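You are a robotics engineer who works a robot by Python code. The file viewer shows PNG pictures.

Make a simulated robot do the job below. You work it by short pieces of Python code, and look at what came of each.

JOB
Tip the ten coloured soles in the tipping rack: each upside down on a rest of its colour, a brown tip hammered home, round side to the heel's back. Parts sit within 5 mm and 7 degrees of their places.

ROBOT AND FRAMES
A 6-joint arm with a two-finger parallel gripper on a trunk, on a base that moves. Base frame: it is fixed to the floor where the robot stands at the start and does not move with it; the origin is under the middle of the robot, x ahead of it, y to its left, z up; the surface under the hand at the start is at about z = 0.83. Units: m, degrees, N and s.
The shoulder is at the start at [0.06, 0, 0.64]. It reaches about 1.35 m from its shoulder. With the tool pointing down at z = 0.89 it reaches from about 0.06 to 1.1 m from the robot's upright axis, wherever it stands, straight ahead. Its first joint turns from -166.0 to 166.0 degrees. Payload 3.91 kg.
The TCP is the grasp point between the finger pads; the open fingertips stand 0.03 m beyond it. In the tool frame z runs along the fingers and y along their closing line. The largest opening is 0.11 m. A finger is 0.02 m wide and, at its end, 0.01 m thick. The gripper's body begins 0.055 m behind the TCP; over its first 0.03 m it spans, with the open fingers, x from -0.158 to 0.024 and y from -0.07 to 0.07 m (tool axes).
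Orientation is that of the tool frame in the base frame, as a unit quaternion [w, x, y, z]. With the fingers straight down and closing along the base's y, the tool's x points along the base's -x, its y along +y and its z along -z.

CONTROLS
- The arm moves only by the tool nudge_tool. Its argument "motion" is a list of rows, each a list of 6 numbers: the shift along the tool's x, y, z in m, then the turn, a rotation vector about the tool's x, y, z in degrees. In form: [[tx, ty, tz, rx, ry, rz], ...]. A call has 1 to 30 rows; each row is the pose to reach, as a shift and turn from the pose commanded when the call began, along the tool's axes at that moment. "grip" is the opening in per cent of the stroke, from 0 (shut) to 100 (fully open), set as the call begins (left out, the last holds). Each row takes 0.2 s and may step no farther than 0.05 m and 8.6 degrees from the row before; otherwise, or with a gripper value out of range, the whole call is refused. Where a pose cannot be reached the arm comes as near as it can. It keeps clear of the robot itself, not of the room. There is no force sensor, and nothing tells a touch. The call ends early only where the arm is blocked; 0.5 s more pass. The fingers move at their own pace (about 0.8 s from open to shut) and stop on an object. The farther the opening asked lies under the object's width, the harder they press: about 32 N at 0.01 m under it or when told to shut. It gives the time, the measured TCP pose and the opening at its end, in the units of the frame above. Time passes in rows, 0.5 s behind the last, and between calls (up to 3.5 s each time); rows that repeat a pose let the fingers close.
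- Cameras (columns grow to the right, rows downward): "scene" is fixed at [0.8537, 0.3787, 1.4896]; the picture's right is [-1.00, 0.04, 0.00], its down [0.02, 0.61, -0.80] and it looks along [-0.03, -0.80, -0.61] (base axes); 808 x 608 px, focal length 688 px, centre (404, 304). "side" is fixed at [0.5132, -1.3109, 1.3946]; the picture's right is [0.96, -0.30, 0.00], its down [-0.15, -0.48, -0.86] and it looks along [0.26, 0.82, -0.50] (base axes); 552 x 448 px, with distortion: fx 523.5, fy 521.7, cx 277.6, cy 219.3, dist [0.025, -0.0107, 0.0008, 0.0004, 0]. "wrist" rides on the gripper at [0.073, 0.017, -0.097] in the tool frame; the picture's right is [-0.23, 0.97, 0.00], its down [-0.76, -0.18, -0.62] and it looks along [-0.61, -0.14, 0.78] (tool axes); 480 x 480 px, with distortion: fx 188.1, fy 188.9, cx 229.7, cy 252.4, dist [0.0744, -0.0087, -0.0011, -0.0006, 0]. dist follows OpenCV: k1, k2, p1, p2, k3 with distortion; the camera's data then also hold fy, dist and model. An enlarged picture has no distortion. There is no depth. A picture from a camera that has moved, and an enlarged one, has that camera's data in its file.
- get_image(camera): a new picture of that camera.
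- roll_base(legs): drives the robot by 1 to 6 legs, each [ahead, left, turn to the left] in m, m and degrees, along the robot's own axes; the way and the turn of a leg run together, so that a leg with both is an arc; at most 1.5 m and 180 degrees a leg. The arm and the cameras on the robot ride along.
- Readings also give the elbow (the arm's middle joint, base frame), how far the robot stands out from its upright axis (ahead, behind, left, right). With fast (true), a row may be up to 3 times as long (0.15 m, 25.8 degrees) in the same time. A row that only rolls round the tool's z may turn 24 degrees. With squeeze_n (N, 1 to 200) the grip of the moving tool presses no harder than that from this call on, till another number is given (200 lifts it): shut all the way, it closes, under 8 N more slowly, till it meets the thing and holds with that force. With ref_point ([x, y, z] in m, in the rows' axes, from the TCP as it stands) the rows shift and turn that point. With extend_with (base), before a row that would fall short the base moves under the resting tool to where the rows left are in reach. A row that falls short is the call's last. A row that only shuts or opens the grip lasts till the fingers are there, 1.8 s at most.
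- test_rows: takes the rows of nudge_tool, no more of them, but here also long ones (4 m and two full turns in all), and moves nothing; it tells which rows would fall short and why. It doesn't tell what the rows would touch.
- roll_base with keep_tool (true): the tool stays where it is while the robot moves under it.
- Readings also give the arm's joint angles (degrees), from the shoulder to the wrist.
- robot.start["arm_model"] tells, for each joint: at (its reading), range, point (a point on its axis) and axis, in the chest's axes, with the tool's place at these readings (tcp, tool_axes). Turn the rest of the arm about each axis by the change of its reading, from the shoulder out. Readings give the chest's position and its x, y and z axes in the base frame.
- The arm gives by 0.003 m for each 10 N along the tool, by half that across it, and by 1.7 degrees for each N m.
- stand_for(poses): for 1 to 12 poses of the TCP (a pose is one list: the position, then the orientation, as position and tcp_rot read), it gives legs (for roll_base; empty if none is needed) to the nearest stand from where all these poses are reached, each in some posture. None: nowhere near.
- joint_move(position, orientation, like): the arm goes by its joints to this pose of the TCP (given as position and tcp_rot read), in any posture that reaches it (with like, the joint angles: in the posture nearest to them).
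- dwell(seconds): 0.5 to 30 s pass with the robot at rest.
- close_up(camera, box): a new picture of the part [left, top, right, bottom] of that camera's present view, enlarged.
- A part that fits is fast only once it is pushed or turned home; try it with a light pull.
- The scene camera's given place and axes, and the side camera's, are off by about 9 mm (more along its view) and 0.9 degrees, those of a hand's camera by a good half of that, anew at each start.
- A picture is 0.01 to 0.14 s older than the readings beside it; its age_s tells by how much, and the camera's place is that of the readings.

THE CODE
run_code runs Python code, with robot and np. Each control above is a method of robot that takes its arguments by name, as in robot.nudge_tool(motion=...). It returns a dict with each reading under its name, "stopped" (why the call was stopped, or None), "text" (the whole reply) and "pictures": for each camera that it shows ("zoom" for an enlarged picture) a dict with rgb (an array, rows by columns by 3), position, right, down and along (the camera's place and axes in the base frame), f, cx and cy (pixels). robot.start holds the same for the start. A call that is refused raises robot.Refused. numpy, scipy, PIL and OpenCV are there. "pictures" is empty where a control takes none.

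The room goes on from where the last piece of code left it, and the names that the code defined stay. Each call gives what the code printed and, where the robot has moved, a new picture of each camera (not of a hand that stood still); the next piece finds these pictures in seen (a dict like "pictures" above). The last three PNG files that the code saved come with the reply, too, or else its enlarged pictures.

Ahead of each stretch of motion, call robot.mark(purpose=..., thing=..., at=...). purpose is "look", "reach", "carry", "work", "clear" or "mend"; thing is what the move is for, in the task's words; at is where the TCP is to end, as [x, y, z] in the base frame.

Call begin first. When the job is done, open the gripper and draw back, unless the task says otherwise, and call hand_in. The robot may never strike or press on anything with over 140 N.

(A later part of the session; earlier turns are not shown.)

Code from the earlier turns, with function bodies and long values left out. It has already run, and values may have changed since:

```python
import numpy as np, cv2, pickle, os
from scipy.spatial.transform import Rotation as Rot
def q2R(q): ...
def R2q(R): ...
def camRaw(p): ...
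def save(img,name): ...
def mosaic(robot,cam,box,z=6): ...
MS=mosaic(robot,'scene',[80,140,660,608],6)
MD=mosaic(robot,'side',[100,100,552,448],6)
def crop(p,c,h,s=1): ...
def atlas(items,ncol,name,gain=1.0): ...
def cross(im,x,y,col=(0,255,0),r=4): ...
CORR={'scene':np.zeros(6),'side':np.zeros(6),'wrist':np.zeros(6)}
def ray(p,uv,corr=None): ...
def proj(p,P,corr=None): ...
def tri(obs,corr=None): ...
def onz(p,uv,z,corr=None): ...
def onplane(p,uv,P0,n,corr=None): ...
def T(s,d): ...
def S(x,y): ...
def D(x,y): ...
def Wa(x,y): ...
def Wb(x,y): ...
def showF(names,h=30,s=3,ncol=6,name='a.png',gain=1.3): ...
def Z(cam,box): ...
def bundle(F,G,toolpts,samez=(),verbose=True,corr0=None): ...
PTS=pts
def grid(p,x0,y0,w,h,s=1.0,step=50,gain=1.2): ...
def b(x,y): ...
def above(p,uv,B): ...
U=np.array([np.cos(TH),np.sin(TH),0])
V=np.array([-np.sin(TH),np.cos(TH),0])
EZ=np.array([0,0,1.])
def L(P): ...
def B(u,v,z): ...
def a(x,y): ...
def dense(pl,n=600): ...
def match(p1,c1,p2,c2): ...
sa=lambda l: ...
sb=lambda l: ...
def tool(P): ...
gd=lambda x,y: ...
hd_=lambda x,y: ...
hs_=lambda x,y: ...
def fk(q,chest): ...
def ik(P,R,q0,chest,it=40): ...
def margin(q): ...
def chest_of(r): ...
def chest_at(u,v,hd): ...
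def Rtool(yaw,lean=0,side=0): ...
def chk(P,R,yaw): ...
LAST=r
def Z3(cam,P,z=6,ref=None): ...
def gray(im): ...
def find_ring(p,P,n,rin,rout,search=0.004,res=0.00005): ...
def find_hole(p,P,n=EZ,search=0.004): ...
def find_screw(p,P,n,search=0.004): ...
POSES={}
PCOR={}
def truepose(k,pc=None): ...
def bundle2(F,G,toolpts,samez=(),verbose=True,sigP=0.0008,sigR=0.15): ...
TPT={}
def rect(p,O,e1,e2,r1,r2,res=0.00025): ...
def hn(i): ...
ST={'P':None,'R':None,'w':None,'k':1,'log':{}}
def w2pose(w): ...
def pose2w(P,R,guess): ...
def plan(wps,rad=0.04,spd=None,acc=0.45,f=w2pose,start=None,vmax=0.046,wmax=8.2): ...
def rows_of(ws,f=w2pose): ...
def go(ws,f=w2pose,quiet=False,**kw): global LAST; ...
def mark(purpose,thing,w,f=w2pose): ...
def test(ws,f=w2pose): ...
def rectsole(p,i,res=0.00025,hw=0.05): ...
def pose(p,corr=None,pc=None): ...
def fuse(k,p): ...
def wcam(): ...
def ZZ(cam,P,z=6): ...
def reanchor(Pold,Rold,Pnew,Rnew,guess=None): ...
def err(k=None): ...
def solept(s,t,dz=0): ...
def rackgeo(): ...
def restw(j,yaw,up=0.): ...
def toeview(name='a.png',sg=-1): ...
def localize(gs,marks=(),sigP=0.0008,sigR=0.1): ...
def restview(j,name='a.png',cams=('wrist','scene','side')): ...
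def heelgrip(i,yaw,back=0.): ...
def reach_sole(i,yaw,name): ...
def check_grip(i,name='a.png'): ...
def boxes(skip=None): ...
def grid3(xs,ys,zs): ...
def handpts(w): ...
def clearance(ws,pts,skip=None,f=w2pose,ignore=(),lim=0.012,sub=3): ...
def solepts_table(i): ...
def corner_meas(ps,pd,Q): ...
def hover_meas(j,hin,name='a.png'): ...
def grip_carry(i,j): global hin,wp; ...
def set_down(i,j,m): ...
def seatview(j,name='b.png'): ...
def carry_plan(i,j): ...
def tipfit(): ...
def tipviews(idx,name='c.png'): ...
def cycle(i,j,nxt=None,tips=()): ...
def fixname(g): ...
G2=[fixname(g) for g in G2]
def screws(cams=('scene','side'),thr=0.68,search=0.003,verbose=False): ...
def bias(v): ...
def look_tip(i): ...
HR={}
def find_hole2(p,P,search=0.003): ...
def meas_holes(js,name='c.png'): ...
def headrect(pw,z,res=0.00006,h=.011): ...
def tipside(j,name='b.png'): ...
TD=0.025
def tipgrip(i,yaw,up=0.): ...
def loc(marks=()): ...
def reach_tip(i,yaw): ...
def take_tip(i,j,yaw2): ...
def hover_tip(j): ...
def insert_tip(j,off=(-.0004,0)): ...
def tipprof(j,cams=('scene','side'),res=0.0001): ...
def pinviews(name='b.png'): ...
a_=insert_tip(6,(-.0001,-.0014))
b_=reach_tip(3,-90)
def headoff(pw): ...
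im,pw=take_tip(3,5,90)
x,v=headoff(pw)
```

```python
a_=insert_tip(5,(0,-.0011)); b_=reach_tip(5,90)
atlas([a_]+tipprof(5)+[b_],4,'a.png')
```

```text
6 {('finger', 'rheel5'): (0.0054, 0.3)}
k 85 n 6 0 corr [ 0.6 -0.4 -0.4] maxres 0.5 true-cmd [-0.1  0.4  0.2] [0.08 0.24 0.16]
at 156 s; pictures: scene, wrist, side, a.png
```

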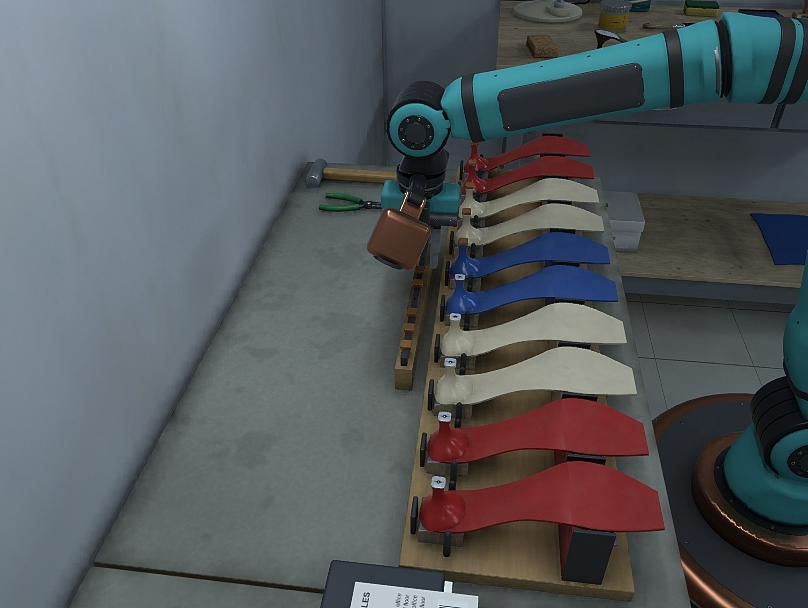

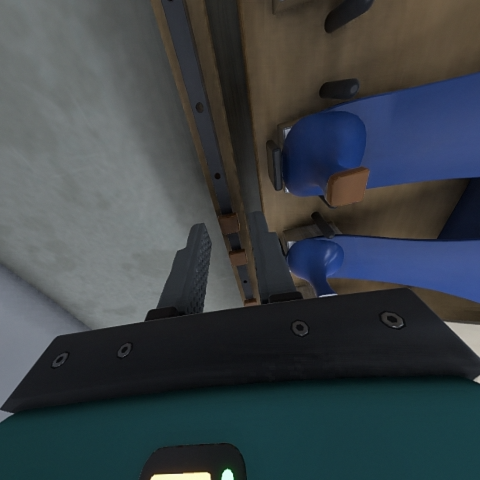

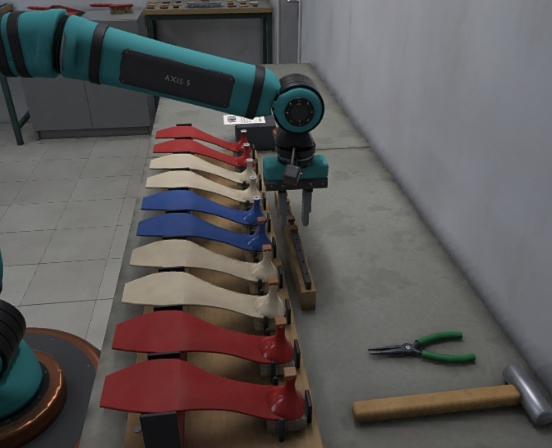

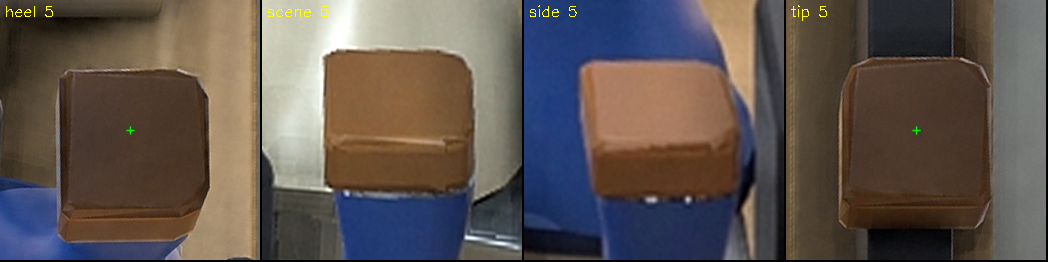

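```python
im,pw=take_tip(5,4,0); x,v=headoff(pw); print('head x',x); atlas([im,v],2,'a.png')
```

```text
grip 0.0138
16 {}
k 88 n 4 0 corr [-0.7 -0.  -0.4] maxres 0.8 true-cmd [-0.2  1.3 -0.1] [0.24 0.19 0.36]
hole seen [ 0.4 -0.3] 0.63
k 88 n 4 1 corr [-0.7 -0.1 -0.4] maxres 0.8 true-cmd [-0.2  1.2 -0.1] [0.23 0.18 0.36]
pin rel hole [-0.11  0.75  8.63]
head x -0.0007499999999999998
at 161 s; pictures: scene, wrist, side, a.png
```

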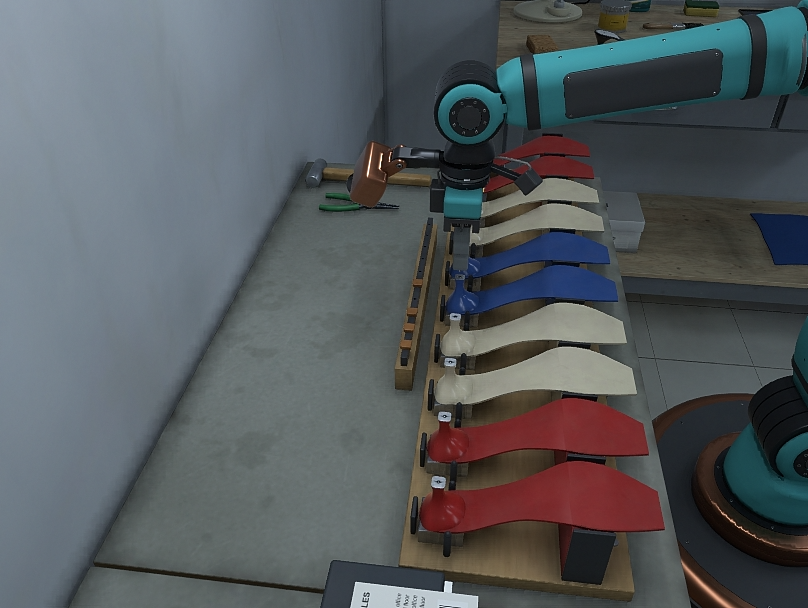

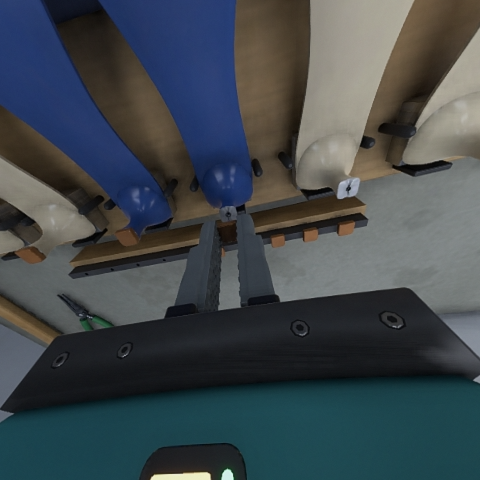

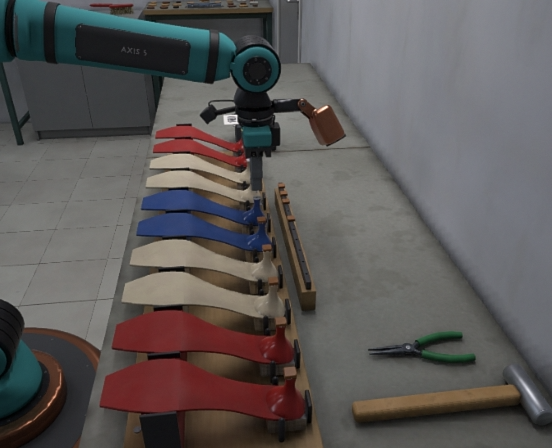

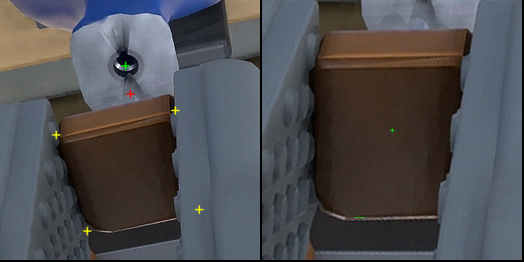

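```python
a_=insert_tip(4,(.0008,-.0001)); b_=reach_tip(4,90)
atlas([a_]+tipprof(4)+[b_],4,'b.png')
im,pw=take_tip(4,3,0); x,v=headoff(pw); print('head x',x); atlas([im,v],2,'a.png')
```

```text
15 {('finger', 'rheel4'): (0.0043, 0.3)}
k 91 n 6 0 corr [ 0.7 -0.7 -0.9] maxres 0.5 true-cmd [ 0.4  0.6 -0.7] [-0.06  0.17  0.  ]
grip 0.0138
16 {}
k 94 n 2 0 corr [ 0.2 -0.5 -1.3] maxres 0.2 true-cmd [ 0.7  1.4 -0. ] [-0.25  0.24  0.21]
hole seen [-0.8  0.5] 0.59
k 94 n 2 0 corr [ 0.2 -0.5 -1.3] maxres 0.2 true-cmd [ 0.7  1.4 -0. ] [-0.25  0.24  0.21]
pin rel hole [0.45 0.46 9.1 ]
head x 0.0005999999999999998
at 172 s; pictures: scene, wrist, side, b.png, a.png
```

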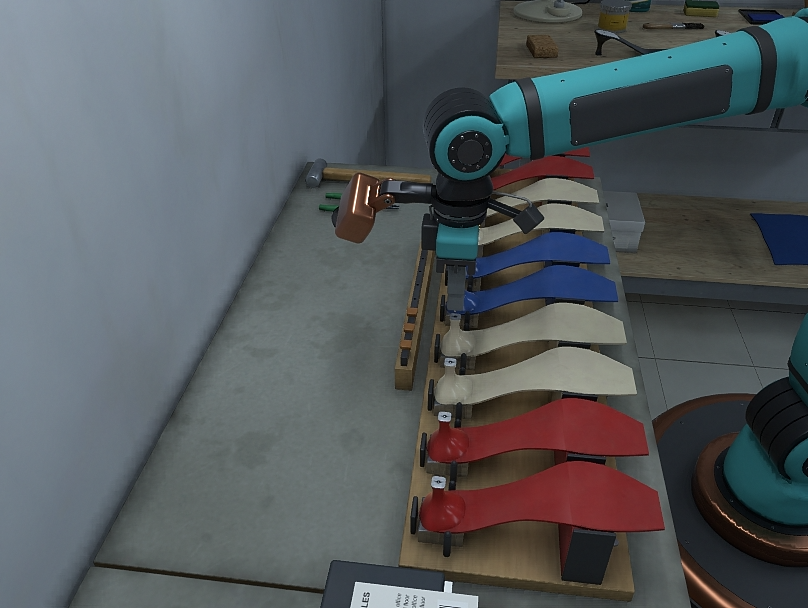

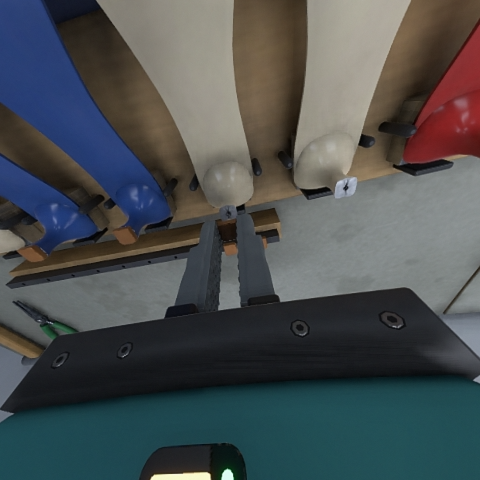

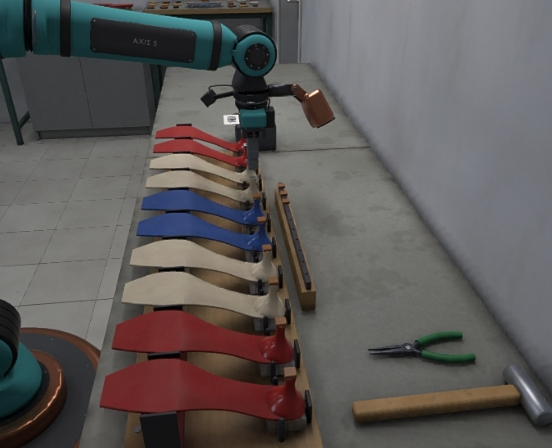

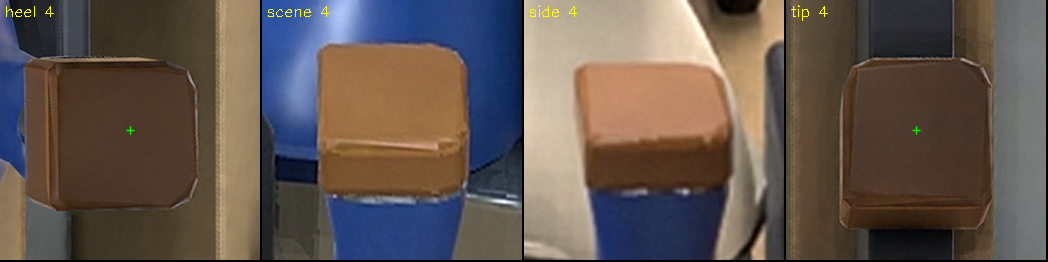

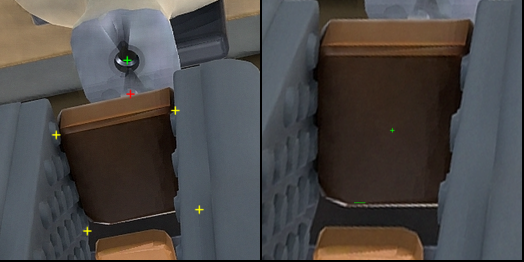

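```python
a_=insert_tip(3,(-.0003,-.0001)); b_=reach_tip(2,90)
atlas([a_]+tipprof(3)+[b_],4,'c.png')
im,pw=take_tip(2,2,90); x,v=headoff(pw); print('head x',x); atlas([im,v],2,'a.png'); pd,ps=pinviews()
```

```text
15 {('finger', 'rheel3'): (0.0054, 0.3)}
k 97 n 6 0 corr [0.1 0.3 0.6] maxres 0.5 true-cmd [-0.   1.  -0.7] [-0.24  0.29  0.07]
grip 0.0136
9 {}
k 100 n 6 0 corr [-0.3 -0.2 -0.4] maxres 0.6 true-cmd [0.5 1.7 0.7] [-0.19  0.23 -0.06]
hole seen [-0.5  1.2] 0.68
k 100 n 6 1 corr [-0.3 -0.2 -0.4] maxres 0.6 true-cmd [0.5 1.6 0.7] [-0.22  0.24 -0.06]
pin rel hole [0.14 0.42 9.98]
head x 0.0004999999999999996
at 181 s; pictures: scene, wrist, side, c.png, a.png, b.png
```

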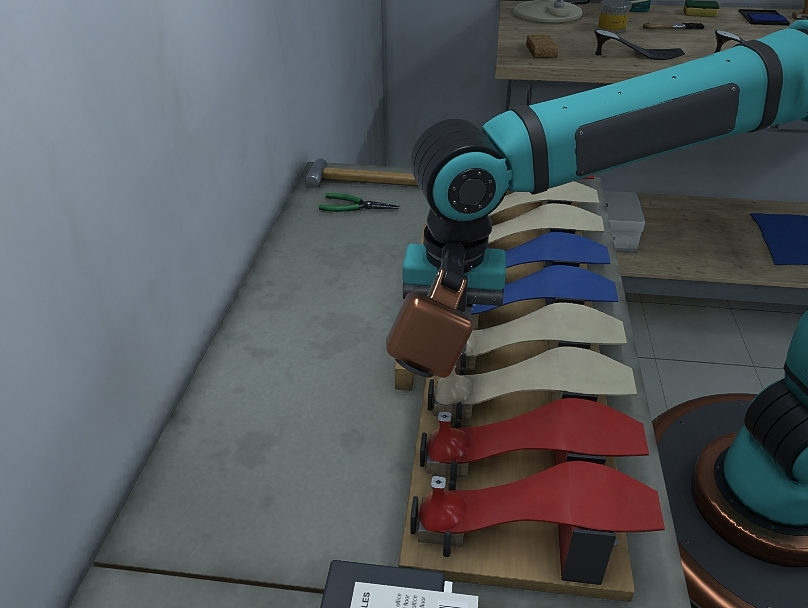

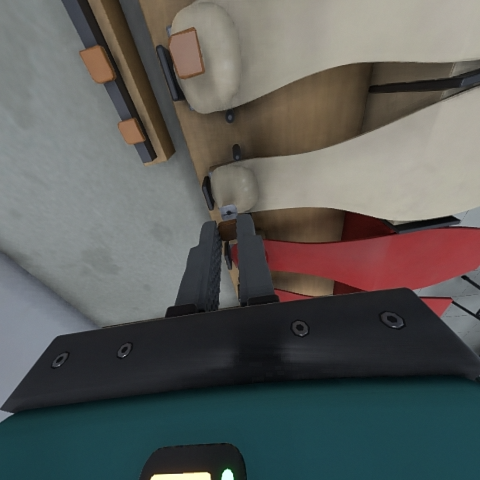

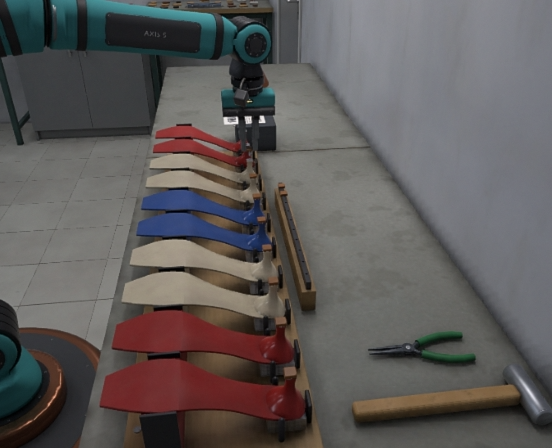

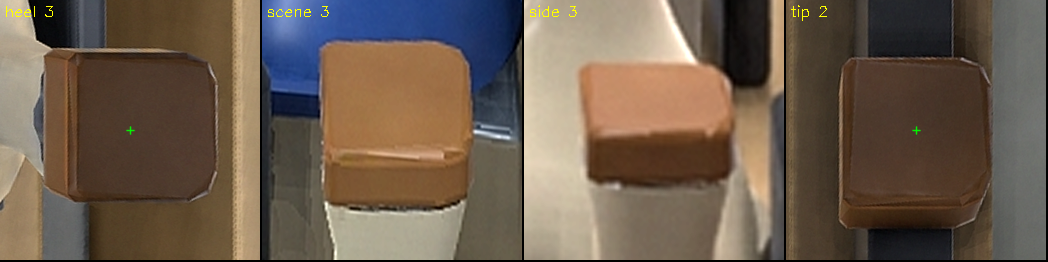

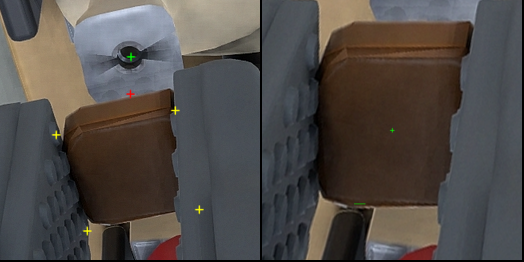

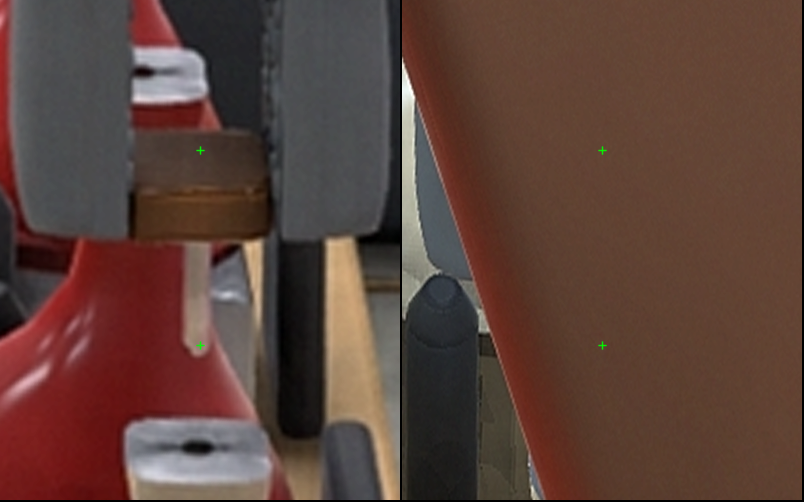

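```python
a_=insert_tip(2,(-.0003,0)); b_=reach_tip(1,90)
atlas([a_]+tipprof(2)+[b_],4,'c.png')
im,pw=take_tip(1,1,0); x,v=headoff(pw); print('head x',x); atlas([im,v],2,'a.png')
```

```text
7 {('finger', 'rheel2'): (0.0051, 0.3), ('finger', 'strip'): (0.0059, 7.0)}
k 103 n 6 0 corr [-0.7  0.4 -0.1] maxres 0.7 true-cmd [-0.4 -1.  -0.1] [-0.04 -0.03 -0.03]
grip 0.0141
16 {}
k 106 n 2 0 corr [-0.3  0.3  0.6] maxres 0.1 true-cmd [ 0.2  1.5 -0.3] [-0.06  0.23  0.22]
hole seen [ 1.1 -0.2] 0.51
k 106 n 2 0 corr [-0.3  0.3  0.6] maxres 0.1 true-cmd [ 0.2  1.5 -0.3] [-0.06  0.23  0.22]
pin rel hole [0.09 1.26 8.49]
head x 0.0005999999999999998
at 191 s; pictures: scene, wrist, side, c.png, a.png
```

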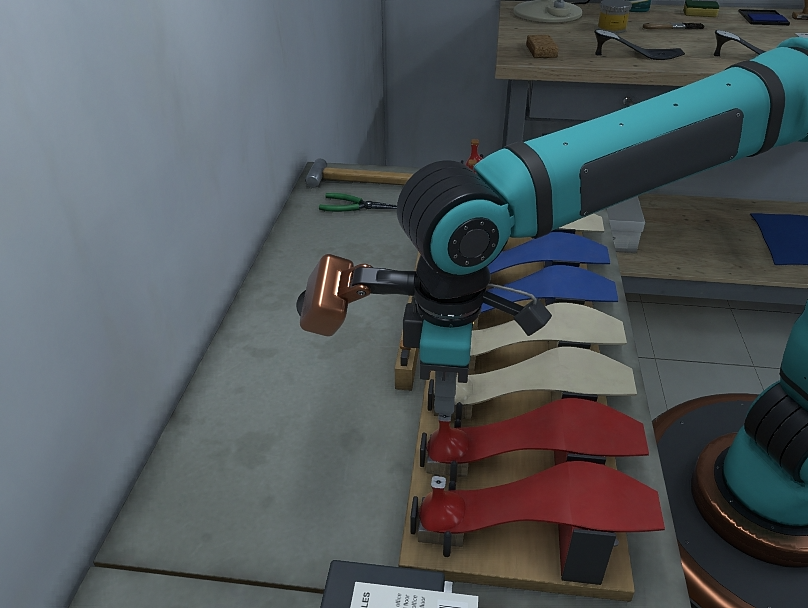

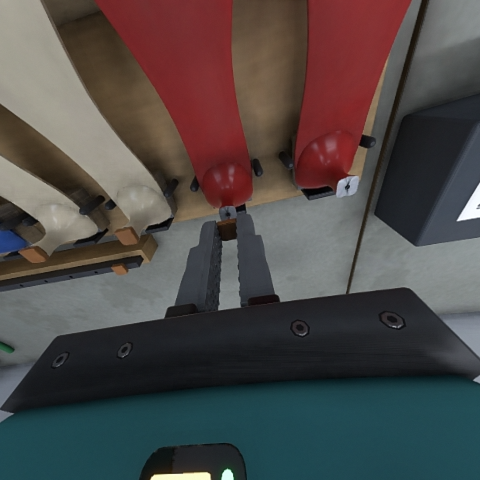

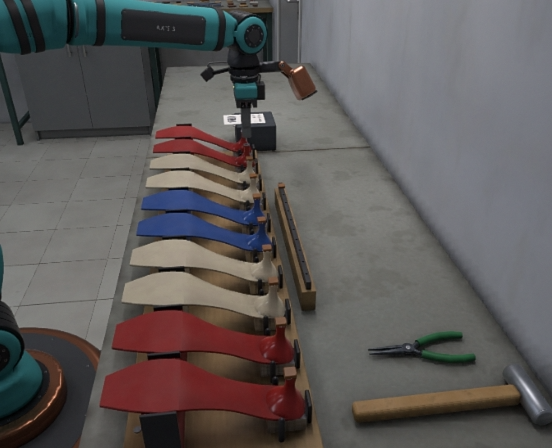

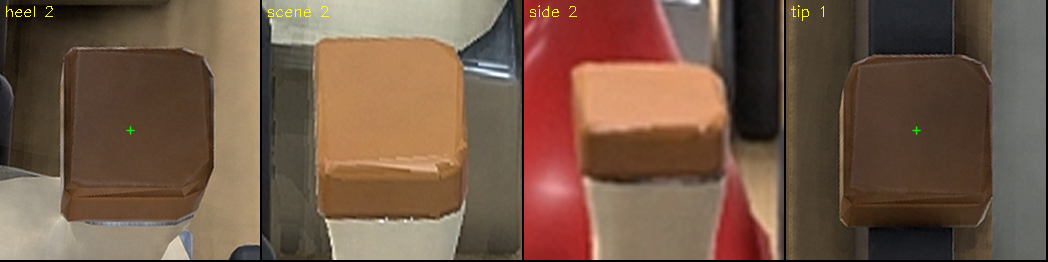

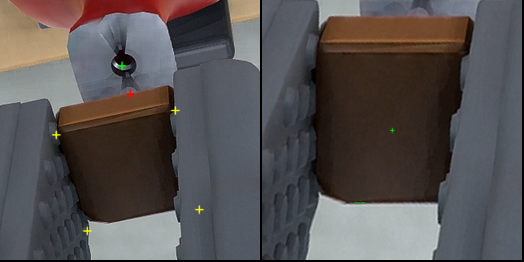

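```python
a_=insert_tip(1,(-.0005,-.0002)); b_=reach_tip(0,90)
atlas([a_]+tipprof(1)+[b_],4,'c.png')
meas_holes([0],'d.png'); os.remove('d.png')
```

```text
15 {('finger', 'rheel1'): (0.0038, 0.3)}
k 109 n 6 0 corr [ 0.5  0.1 -0.1] maxres 0.6 true-cmd [0.1 0.4 0.4] [-0.07  0.19  0.11]
0 2 [-1.23 -0.44  0.12] 0.08
at 196 s; pictures: scene, wrist, side, c.png
```

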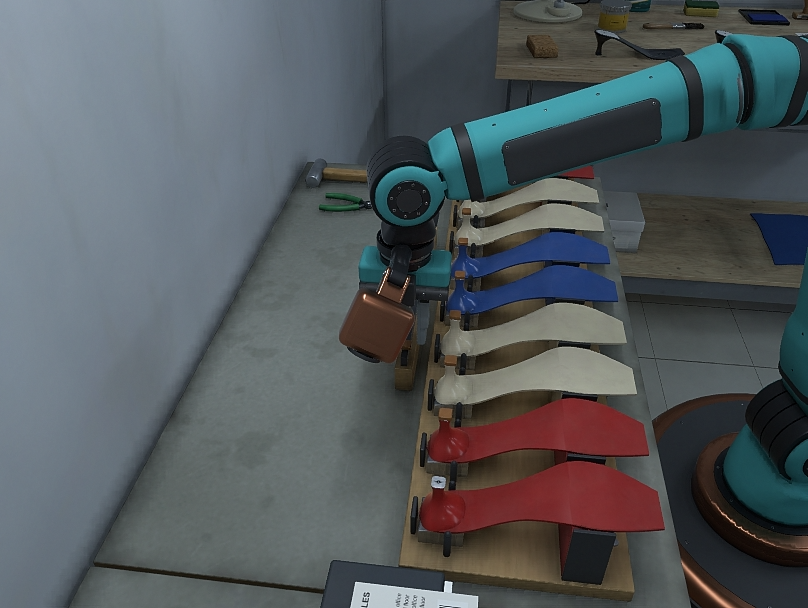

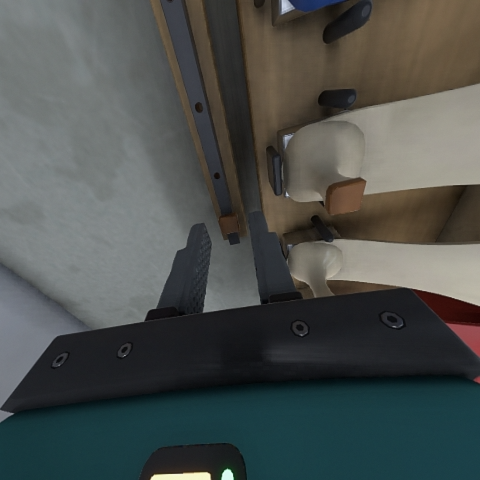

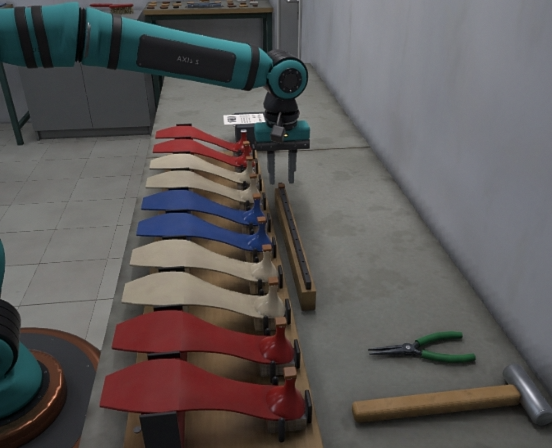

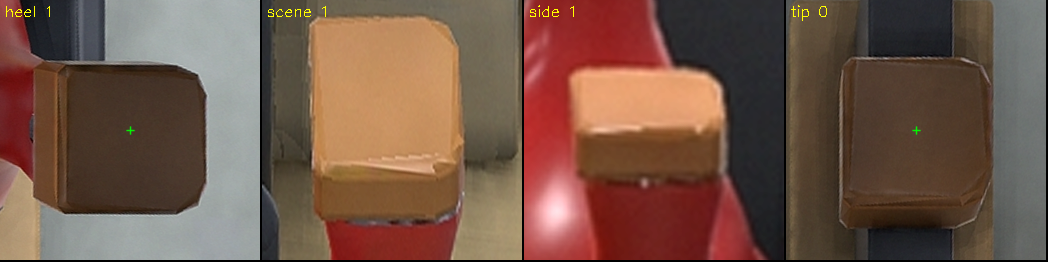

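```python
im,pw=take_tip(0,0,90); x,v=headoff(pw); print('head x',x); atlas([im,v],2,'a.png')
```

```text
grip 0.014
11 {}
k 112 n 5 0 corr [-0.  -0.5  0. ] maxres 1.3 true-cmd [-0.6  0.5 -1.4] [-0.09  0.19  0.06]
hole seen [-0.2  1.3] 0.68
k 112 n 5 1 corr [-0.1 -0.5  0. ] maxres 1.2 true-cmd [-0.6  0.4 -1.4] [-0.11  0.21  0.06]
pin rel hole [-0.8  -0.26  7.27]
head x -0.0004499999999999999
at 201 s; pictures: scene, wrist, side, a.png
```

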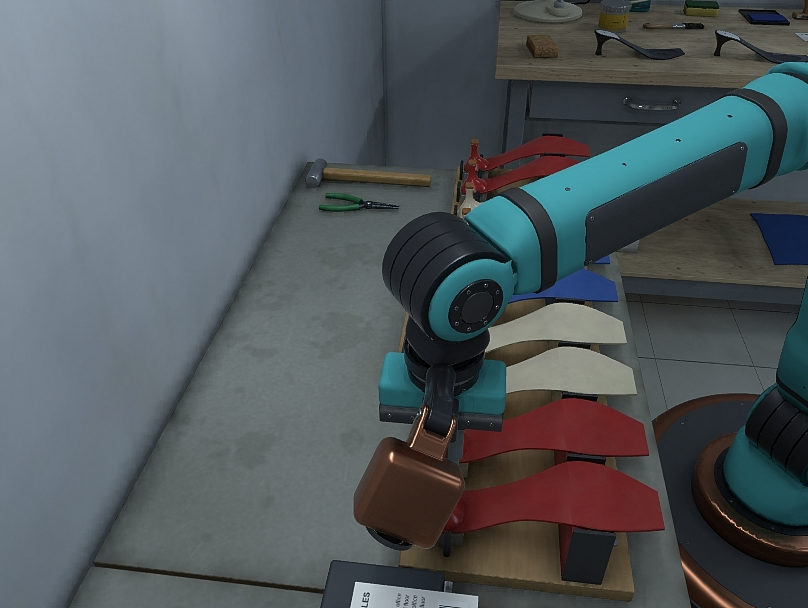

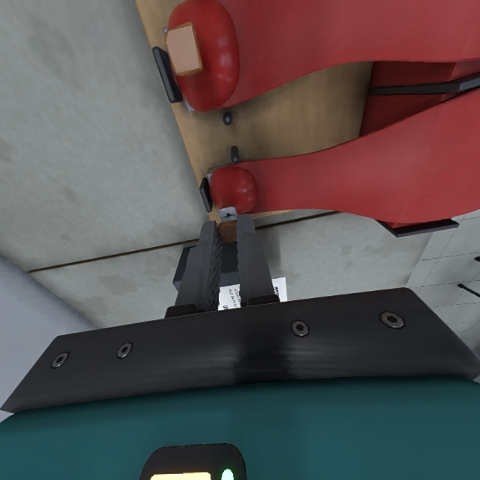

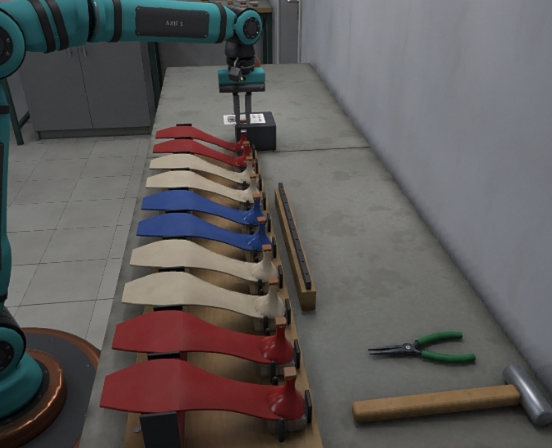

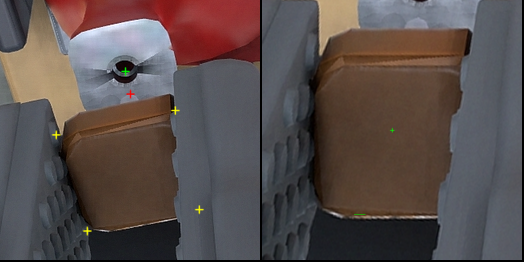

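```python
a_=insert_tip(0,(-.0003,.0006))
atlas([a_]+tipprof(0),3,'a.png')
pickle.dump(dict(CORR=CORR,PTS=PTS,HR=HR,TPT=TPT,ST=ST,POSES=POSES,PCOR=PCOR),open('state.pkl','wb'))
```

```text
at 203 s; pictures: scene, wrist, side, a.png
```

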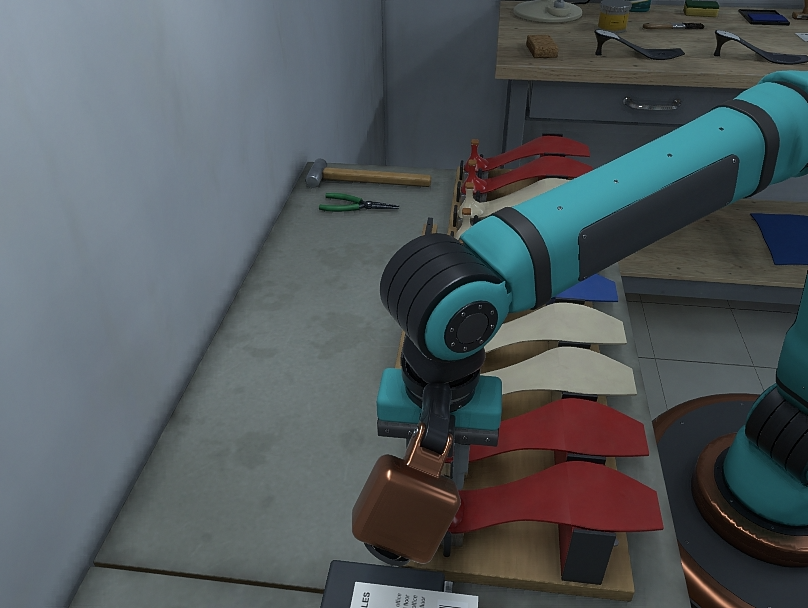

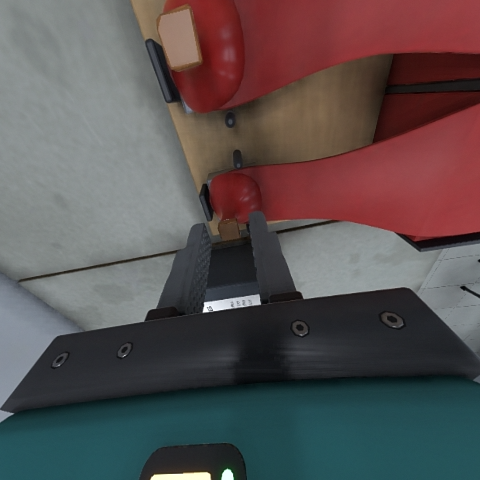

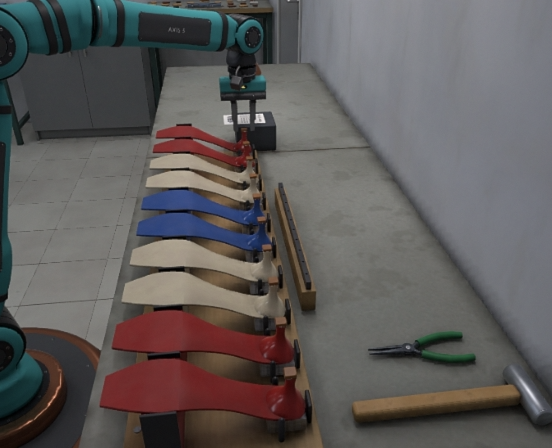

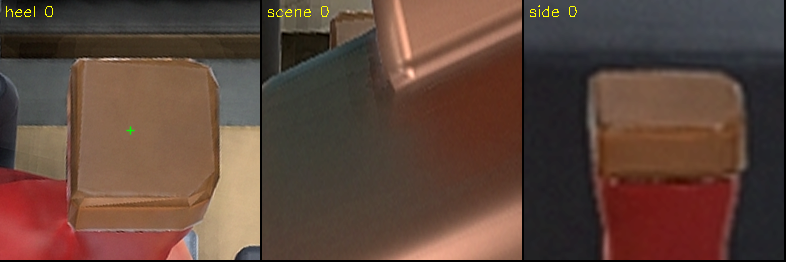

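```python
zt=0.820; zc=zt+0.0135
f1=onz(MD,hd_(996,308),zc); f2=onz(MS,hs_(141,226),zc); print('faces',L(f1),L(f2))
for s_,d_ in[((852,181),(50,286)),((225,137),(868,192)),((852,207),(34,230)),((215,160),(835,138))]:
    P,e=tri([(MS,hs_(*s_)),(MD,hd_(*d_))]); print(L(P),round(e[0],4))
BETA=30.; DG=0.078; HL=0.0415
def hamframe(beta=BETA,d=DG):
    b=np.radians(beta); h=np.array([-np.cos(b),0,np.sin(b)]); G=np.array([0,0,.025]); return G+d*h,h
def Rham(gam,tilt):
    z=U*np.cos(np.radians(gam))+V*np.sin(np.radians(gam)); y=-EZ; x=np.cross(y,z); R=np.array([x,y,z]).T
    C,h=hamframe(); lever=R@(C-[0,0,-.205]); a=np.cross(EZ,lever); a/=np.linalg.norm(a)
    return Rot.from_rotvec(a*np.radians(tilt)).as_matrix()@R,a
def hampose(j,gam,tilt):
    R,a=Rham(gam,tilt); C,h=hamframe(); return HR[j]+[0,0,.0055]-R@(C+[0,HL,0]),R
def armpts(q,ch):
    p,R,pts,axs=fk(q,ch); W=pts[4]; f=axs[3]; out=[]
    e1=np.cross(f,EZ); e1/=np.linalg.norm(e1); e2=np.cross(f,e1)
    for s in np.arange(.03,.45,.01):
        for a in np.linspace(0,2*np.pi,16,endpoint=False): out.append(W-f*s+.047*(e1*np.cos(a)+e2*np.sin(a)))
    a6=axs[4]; e1=np.cross(a6,f); e1/=np.linalg.norm(e1); e2=np.cross(a6,e1); o2=[]
    for s in(-.047,0,.047):
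        for a in np.linspace(0,2*np.pi,24,endpoint=False): o2.append(W+a6*s+.045*(e1*np.cos(a)+e2*np.sin(a)))
    return {'forearm':np.array(out),'j6':np.array(o2)}
def dist_report(ptsW,lim=0.04,ignore=()):
    bx=boxes(); out={}
    for pn,Xw in ptsW.items():
        X=L(Xw)
        for bn,b in bx.items():
            if (pn,bn) in ignore: continue
            lo=np.array(b[0::2]); hi=np.array(b[1::2]); dd=np.maximum(lo-X,X-hi)
            d=np.where((dd<0).all(1),dd.max(1),np.linalg.norm(np.maximum(dd,0),axis=1)).min()
            if d<lim and d<out.get(pn,(9,))[0]: out[pn]=(round(float(d)*1000),bn)
    return out
for vb in(-.78,-.82):
  ch=chest_at(.17,vb,0)
  for gam,tilt in((92,2),(96,2),(96,0)):
    print('vb',vb,'gam',gam,'tilt',tilt)
    for j in(9,5,0):
        P,R=hampose(j,gam,tilt); best=None
        for q5 in(-90,90):
            for q7 in(-160,160):
                q,e=ik(P,R,[0,15,0,100,q5,85,q7],ch,80)
                if e<1e-4 and(best is None or margin(q)>margin(best)): best=q
        pts={n:P+x@R.T for n,x in handpts(.022).items()}; pts.update(armpts(best,ch))
        print('  ',j,best.round(0),round(margin(best)),dist_report(pts))
```

```text
faces [ 1.1266 -0.7933  0.8335] [ 1.1261 -0.7106  0.8335]
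[ 0.8884 -0.7612  0.8392] 0.0001
[ 1.1074 -0.7615  0.8427] 0.0001
[ 0.8877 -0.7433  0.8388] 0.0011
[ 1.1073 -0.7437  0.843 ] 0.0003
vb -0.78 gam 92 tilt 2
   9 [ 31.  15.   0. 104.  76. 109. 147.] 6 {}
   5 [ -0.  12.   0. 109.  92.  82. 149.] 23 {'rail': (36, 'rbell7'), 'block': (36, 'rheel7'), 'copper': (34, 'rsoleB7'), 'wrist': (37, 'rheel8'), 'forearm': (30, 'rheel8'), 'j6': (32, 'rheel8')}
   0 [-32.  31.   0.  81. 104.  53. 154.] 18 {'rail': (35, 'rbell2'), 'block': (35, 'rheel2'), 'copper': (34, 'rsoleB2'), 'wrist': (36, 'rheel3'), 'forearm': (28, 'rheel3'), 'j6': (27, 'rheel3')}
vb -0.78 gam 96 tilt 2
   9 [ 30.  16.   0. 103.  75. 112. 147.] 3 {}
   5 [ -0.  14.   0. 106.  91.  85. 150.] 22 {'rail': (30, 'strip'), 'block': (38, 'rheel6'), 'copper': (34, 'rsoleB7'), 'forearm': (39, 'rheel8'), 'j6': (39, 'rheel8')}
   0 [-31.  32.   0.  78. 101.  57. 157.] 15 {'rail': (40, 'rbell1'), 'block': (38, 'rheel1'), 'copper': (34, 'rsoleB2'), 'forearm': (35, 'rheel3'), 'j6': (34, 'rheel3')}
vb -0.78 gam 96 tilt 0
   9 [ 30.  17.   0. 103.  76. 113. 147.] 2 {}
   5 [ -0.  14.   0. 107.  92.  86. 149.] 23 {'rail': (38, 'rbell6'), 'block': (40, 'rheel7'), 'copper': (30, 'rsoleB7'), 'forearm': (32, 'rheel8'), 'j6': (32, 'rheel8')}
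   0 [-31.  33.   0.  78. 104.  58. 155.] 17 {'rail': (38, 'rbell1'), 'block': (39, 'rheel2'), 'copper': (30, 'rsoleB2'), 'wrist': (40, 'rheel2'), 'forearm': (29, 'rheel3'), 'j6': (29, 'rheel3')}
vb -0.82 gam 92 tilt 2
   9 [ 28.  14.   0. 106.  78. 106. 148.] 9 {}
   5 [ -4.  13.   0. 108.  94.  79. 149.] 23 {'rail': (36, 'rbell7'), 'block': (36, 'rheel7'), 'copper': (34, 'rsoleB7'), 'wrist': (37, 'rheel8'), 'forearm': (30, 'rheel8'), 'j6': (32, 'rheel8')}
   0 [-33.  33.   0.  76. 104.  51. 156.] 16 {'rail': (35, 'rbell2'), 'block': (35, 'rheel2'), 'copper': (34, 'rsoleB2'), 'wrist': (36, 'rheel3'), 'forearm': (27, 'rheel3'), 'j6': (26, 'rheel3')}
vb -0.82 gam 96 tilt 2
   9 [ 27.  15.   0. 104.  76. 109. 147.] 6 {}
   5 [ -4.  14.   0. 105.  92.  82. 150.] 22 {'rail': (30, 'strip'), 'block': (38, 'rheel6'), 'copper': (34, 'rsoleB7'), 'forearm': (39, 'rheel8'), 'j6': (39, 'rheel8')}
   0 [-33.  35.   0.  73. 101.  55. 158.] 14 {'rail': (40, 'rbell1'), 'block': (38, 'rheel1'), 'copper': (34, 'rsoleB2'), 'forearm': (35, 'rheel3'), 'j6': (34, 'rheel3')}
vb -0.82 gam 96 tilt 0
   9 [ 27.  16.   0. 105.  78. 110. 148.] 5 {}
   5 [ -4.  15.   0. 106.  94.  84. 149.] 23 {'rail': (38, 'rbell6'), 'block': (40, 'rheel7'), 'copper': (30, 'rsoleB7'), 'forearm': (32, 'rheel8'), 'j6': (32, 'rheel8')}
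   0 [-33.  35.   0.  74. 104.  56. 157.] 15 {'rail': (38, 'rbell1'), 'block': (39, 'rheel2'), 'copper': (30, 'rsoleB2'), 'wrist': (40, 'rheel2'), 'forearm': (36, 'rheel4'), 'j6': (29, 'rheel3')}
at 203 s; pictures: none, as the robot has not moved
```

```python
HC=B(1.1263,-0.7522,0.8335)      # centre of the hammer's head
hslope=np.arctan2(.0037,.219); HDIR=U*np.cos(hslope)+EZ*np.sin(hslope)
Gp=HC-DG*HDIR; LEANH=BETA+np.degrees(hslope); Rg=Rtool(0,LEANH,0); Pg=Gp-Rg@[0,0,.025]; print(L(Pg),'lowest finger corner',(Pg+Rg@[.01,0,.03])[2],(Pg+Rg@[-.01,0,.03])[2])
DV=-0.467
pre=np.r_[L(Pg-Rg[:,2]*.11)-[0,DV,0],0,LEANH,0]; print(pre)
g=ST['w']; ws=plan([np.r_[g[:2],.995,g[3:]],np.r_[.95,pre[1]+.04,.985,8,LEANH-3,0],pre],rad=[.02,.05],spd=[.6,1,.8])
c=clearance(ws,handpts(.045),lim=.02); print(len(ws),c)
mark('reach','hammer',np.r_[L(Pg),0,LEANH,0]); go(ws,grip=41)
Pb=truepose(ST['k'])[0]; b0=LAST['robot x, y, heading']
d=DV*V; r=robot.roll_base(legs=[[float(d[0]),float(d[1]),0]]); LAST=r; print(r['text'])
```

```text
[ 1.0354 -0.7522  0.8536] lowest finger corner 0.8227495216107412 0.8330406825482365
[ 0.9788 -0.2852  0.9479  0.     30.9679  0.    ]
15 {('finger', 'rheel0'): (0.012, 0.3)}
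k 115 t 206.9 rows 15 read-cmd mm [-0.1 -0.1 -1.3] deg [0.2  0.26 0.08] grip 0.0447 q [6.2, 5.7, 0.0, 99.5, -2.6, 43.9, 5.1] stopped None
time_s: 209.8
position: [0.8374, -0.9065, 0.9466]
tcp_rot: [0.264, 0.082, 0.961, -0.021]
grip_width: 0.0447
joint angles: [6.0, 5.7, 0.0, 99.5, -2.7, 44.0, 5.3]
elbow: [0.1899, -0.8335, 1.223]
robot x, y, heading: [0.0253, -0.8222, 0.2]
stands out: [0.914, 0.305, 0.305, 0.305]
chest position: [0.089, -0.8218, 0.6393]
chest axes: [[1.0, 0.0028, -0.0036], [-0.0028, 1.0, 0.0001], [0.0036, -0.0001, 1.0]]
at 210 s; pictures: scene, wrist, side
```

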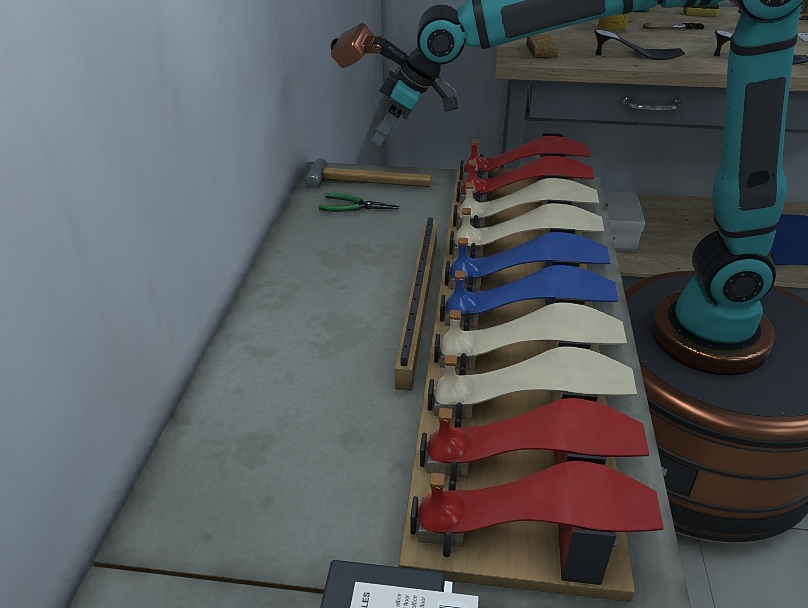

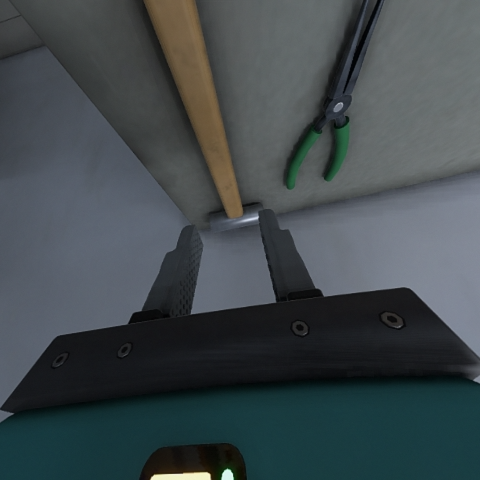

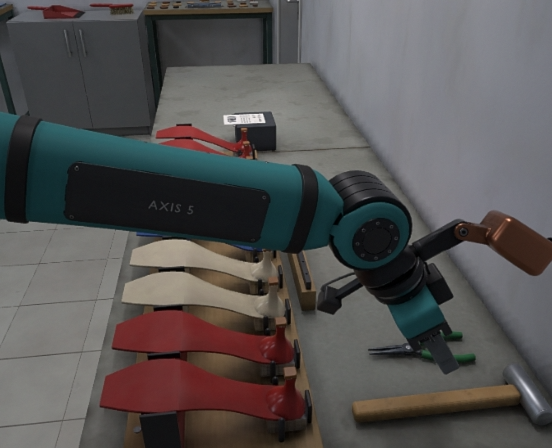

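```python
ST['k']+=1; k=ST['k']; POSES[k]=(np.array(r['position']),q2R(r['tcp_rot']),r['grip_width'])
Qz=Rot.from_euler('z',0.0025).as_matrix(); ST['R']=Qz@ST['R']; ST['P']=POSES[k][0].copy(); ST['log'][k]=(ST['P'].copy(),ST['R'].copy(),r['joint angles'])
pw=ZZ('wrist',HC-.03*U,3); pw2=ZZ('wrist',PTS['piv'],6); gs=screws(verbose=True); G2.extend(gs); e,er=localize(gs)
ST['P']=truepose(k)[0]-B(0,.0003,-.0005); ST['w']=pose2w(ST['P'],ST['R'],[0,31,0]); ST['log'][k]=(ST['P'].copy(),ST['R'].copy(),r['joint angles']); print(ST['w'])
im=np.clip(pw['rgb']*1.3,0,255).astype(np.uint8)
for q in(HC+V*.0415,HC-V*.0415,HC+EZ*.0135): cross(im,*proj(pw,q))
for s in(.02,.05,.078):
    for sv in(-1,1): cross(im,*proj(pw,HC-s*HDIR+V*sv*.011+EZ*.007),col=(255,255,0))
save(im,'a.png')
BEF={}
for j in range(10):
    BEF[j]={c:ZZ(c,HR[j],6) for c in(('scene','side') if j>=6 else('scene',))}
def prof(p,j,res=.00013): return np.clip(rect(p,HR[j],U,-EZ,(-.013,.013),(-.015,.011),res)*1.7,0,255).astype(np.uint8)
atlas([prof(BEF[j]['scene'],j) for j in range(10)]+[prof(BEF[j]['side'],j) for j in range(6,10)],5,'b.png')
```

```text
scene scr -1 [ 1.9 -0.1] 0.88 | scene scr 1 [1.9 0.1] 0.91 | side scr -1 [-3.  -0.6] 0.85 | side scr 1 [-3.  -0.6] 0.86 | 
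k 116 n 4 0 corr [-0.6  0.2  0.1] maxres 0.2 true-cmd [-2.3  0.1  0.6] [0.08 0.29 0.07]
[ 0.9785 -0.7492  0.9477  0.1671 30.9678  0.086 ]
at 210 s; pictures: a.png, b.png
```

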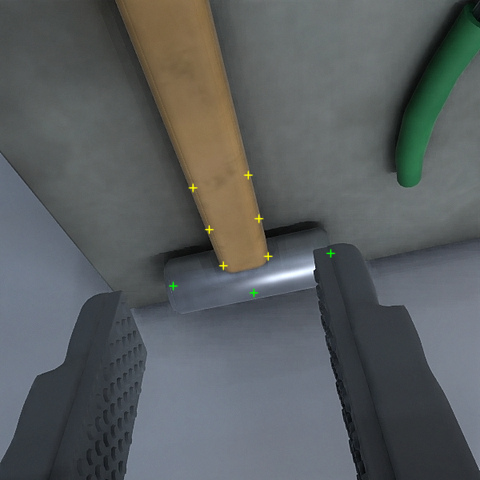

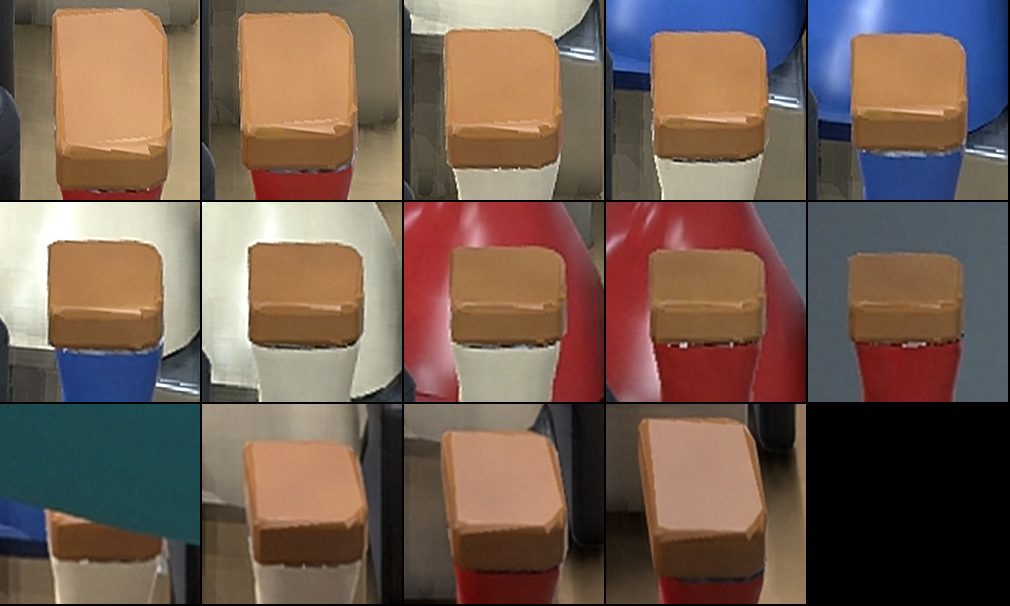

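```python
WG=np.r_[L(Pg)-[0,.0003,-.0003],0,LEANH,0]
ws=plan([np.r_[L(Pg-Rg[:,2]*.04)-[0,.0003,-.0003],0,LEANH,0],WG],spd=[.7,.3],rad=.01); print(clearance(ws,handpts(.045),lim=.02))
mark('reach','hammer',WG); go(ws)
gs=screws(); G2.extend(gs); localize(gs); Pt,Rt=truepose(ST['k']); print('grip point off',L(Pt+Rt@[0,0,.025]-Gp)*1000)
pd=ZZ('side',Gp,4); ps=ZZ('scene',Gp,6); atlas([pd['rgb'],crop(ps,proj(ps,Gp+.03*U),224,1)[0]],2,'a.png',1.4)
```

```text
{('finger', 'table'): (0.003, 6.0)}
k 117 t 211.5 rows 6 read-cmd mm [ 0.1  0.3 -1.5] deg [0.17 0.26 0.19] grip 0.0447 q [6.6, 13.1, 0.0, 100.1, -2.7, 35.8, 5.0] stopped None
k 117 n 2 0 corr [-1.1 -0.4  0.8] maxres 0.2 true-cmd [-0.9 -0.2 -0.7] [0.18 0.26 0.21]
grip point off [-1.0457 -0.3865 -0.5067]
at 211 s; pictures: scene, wrist, side, a.png
```

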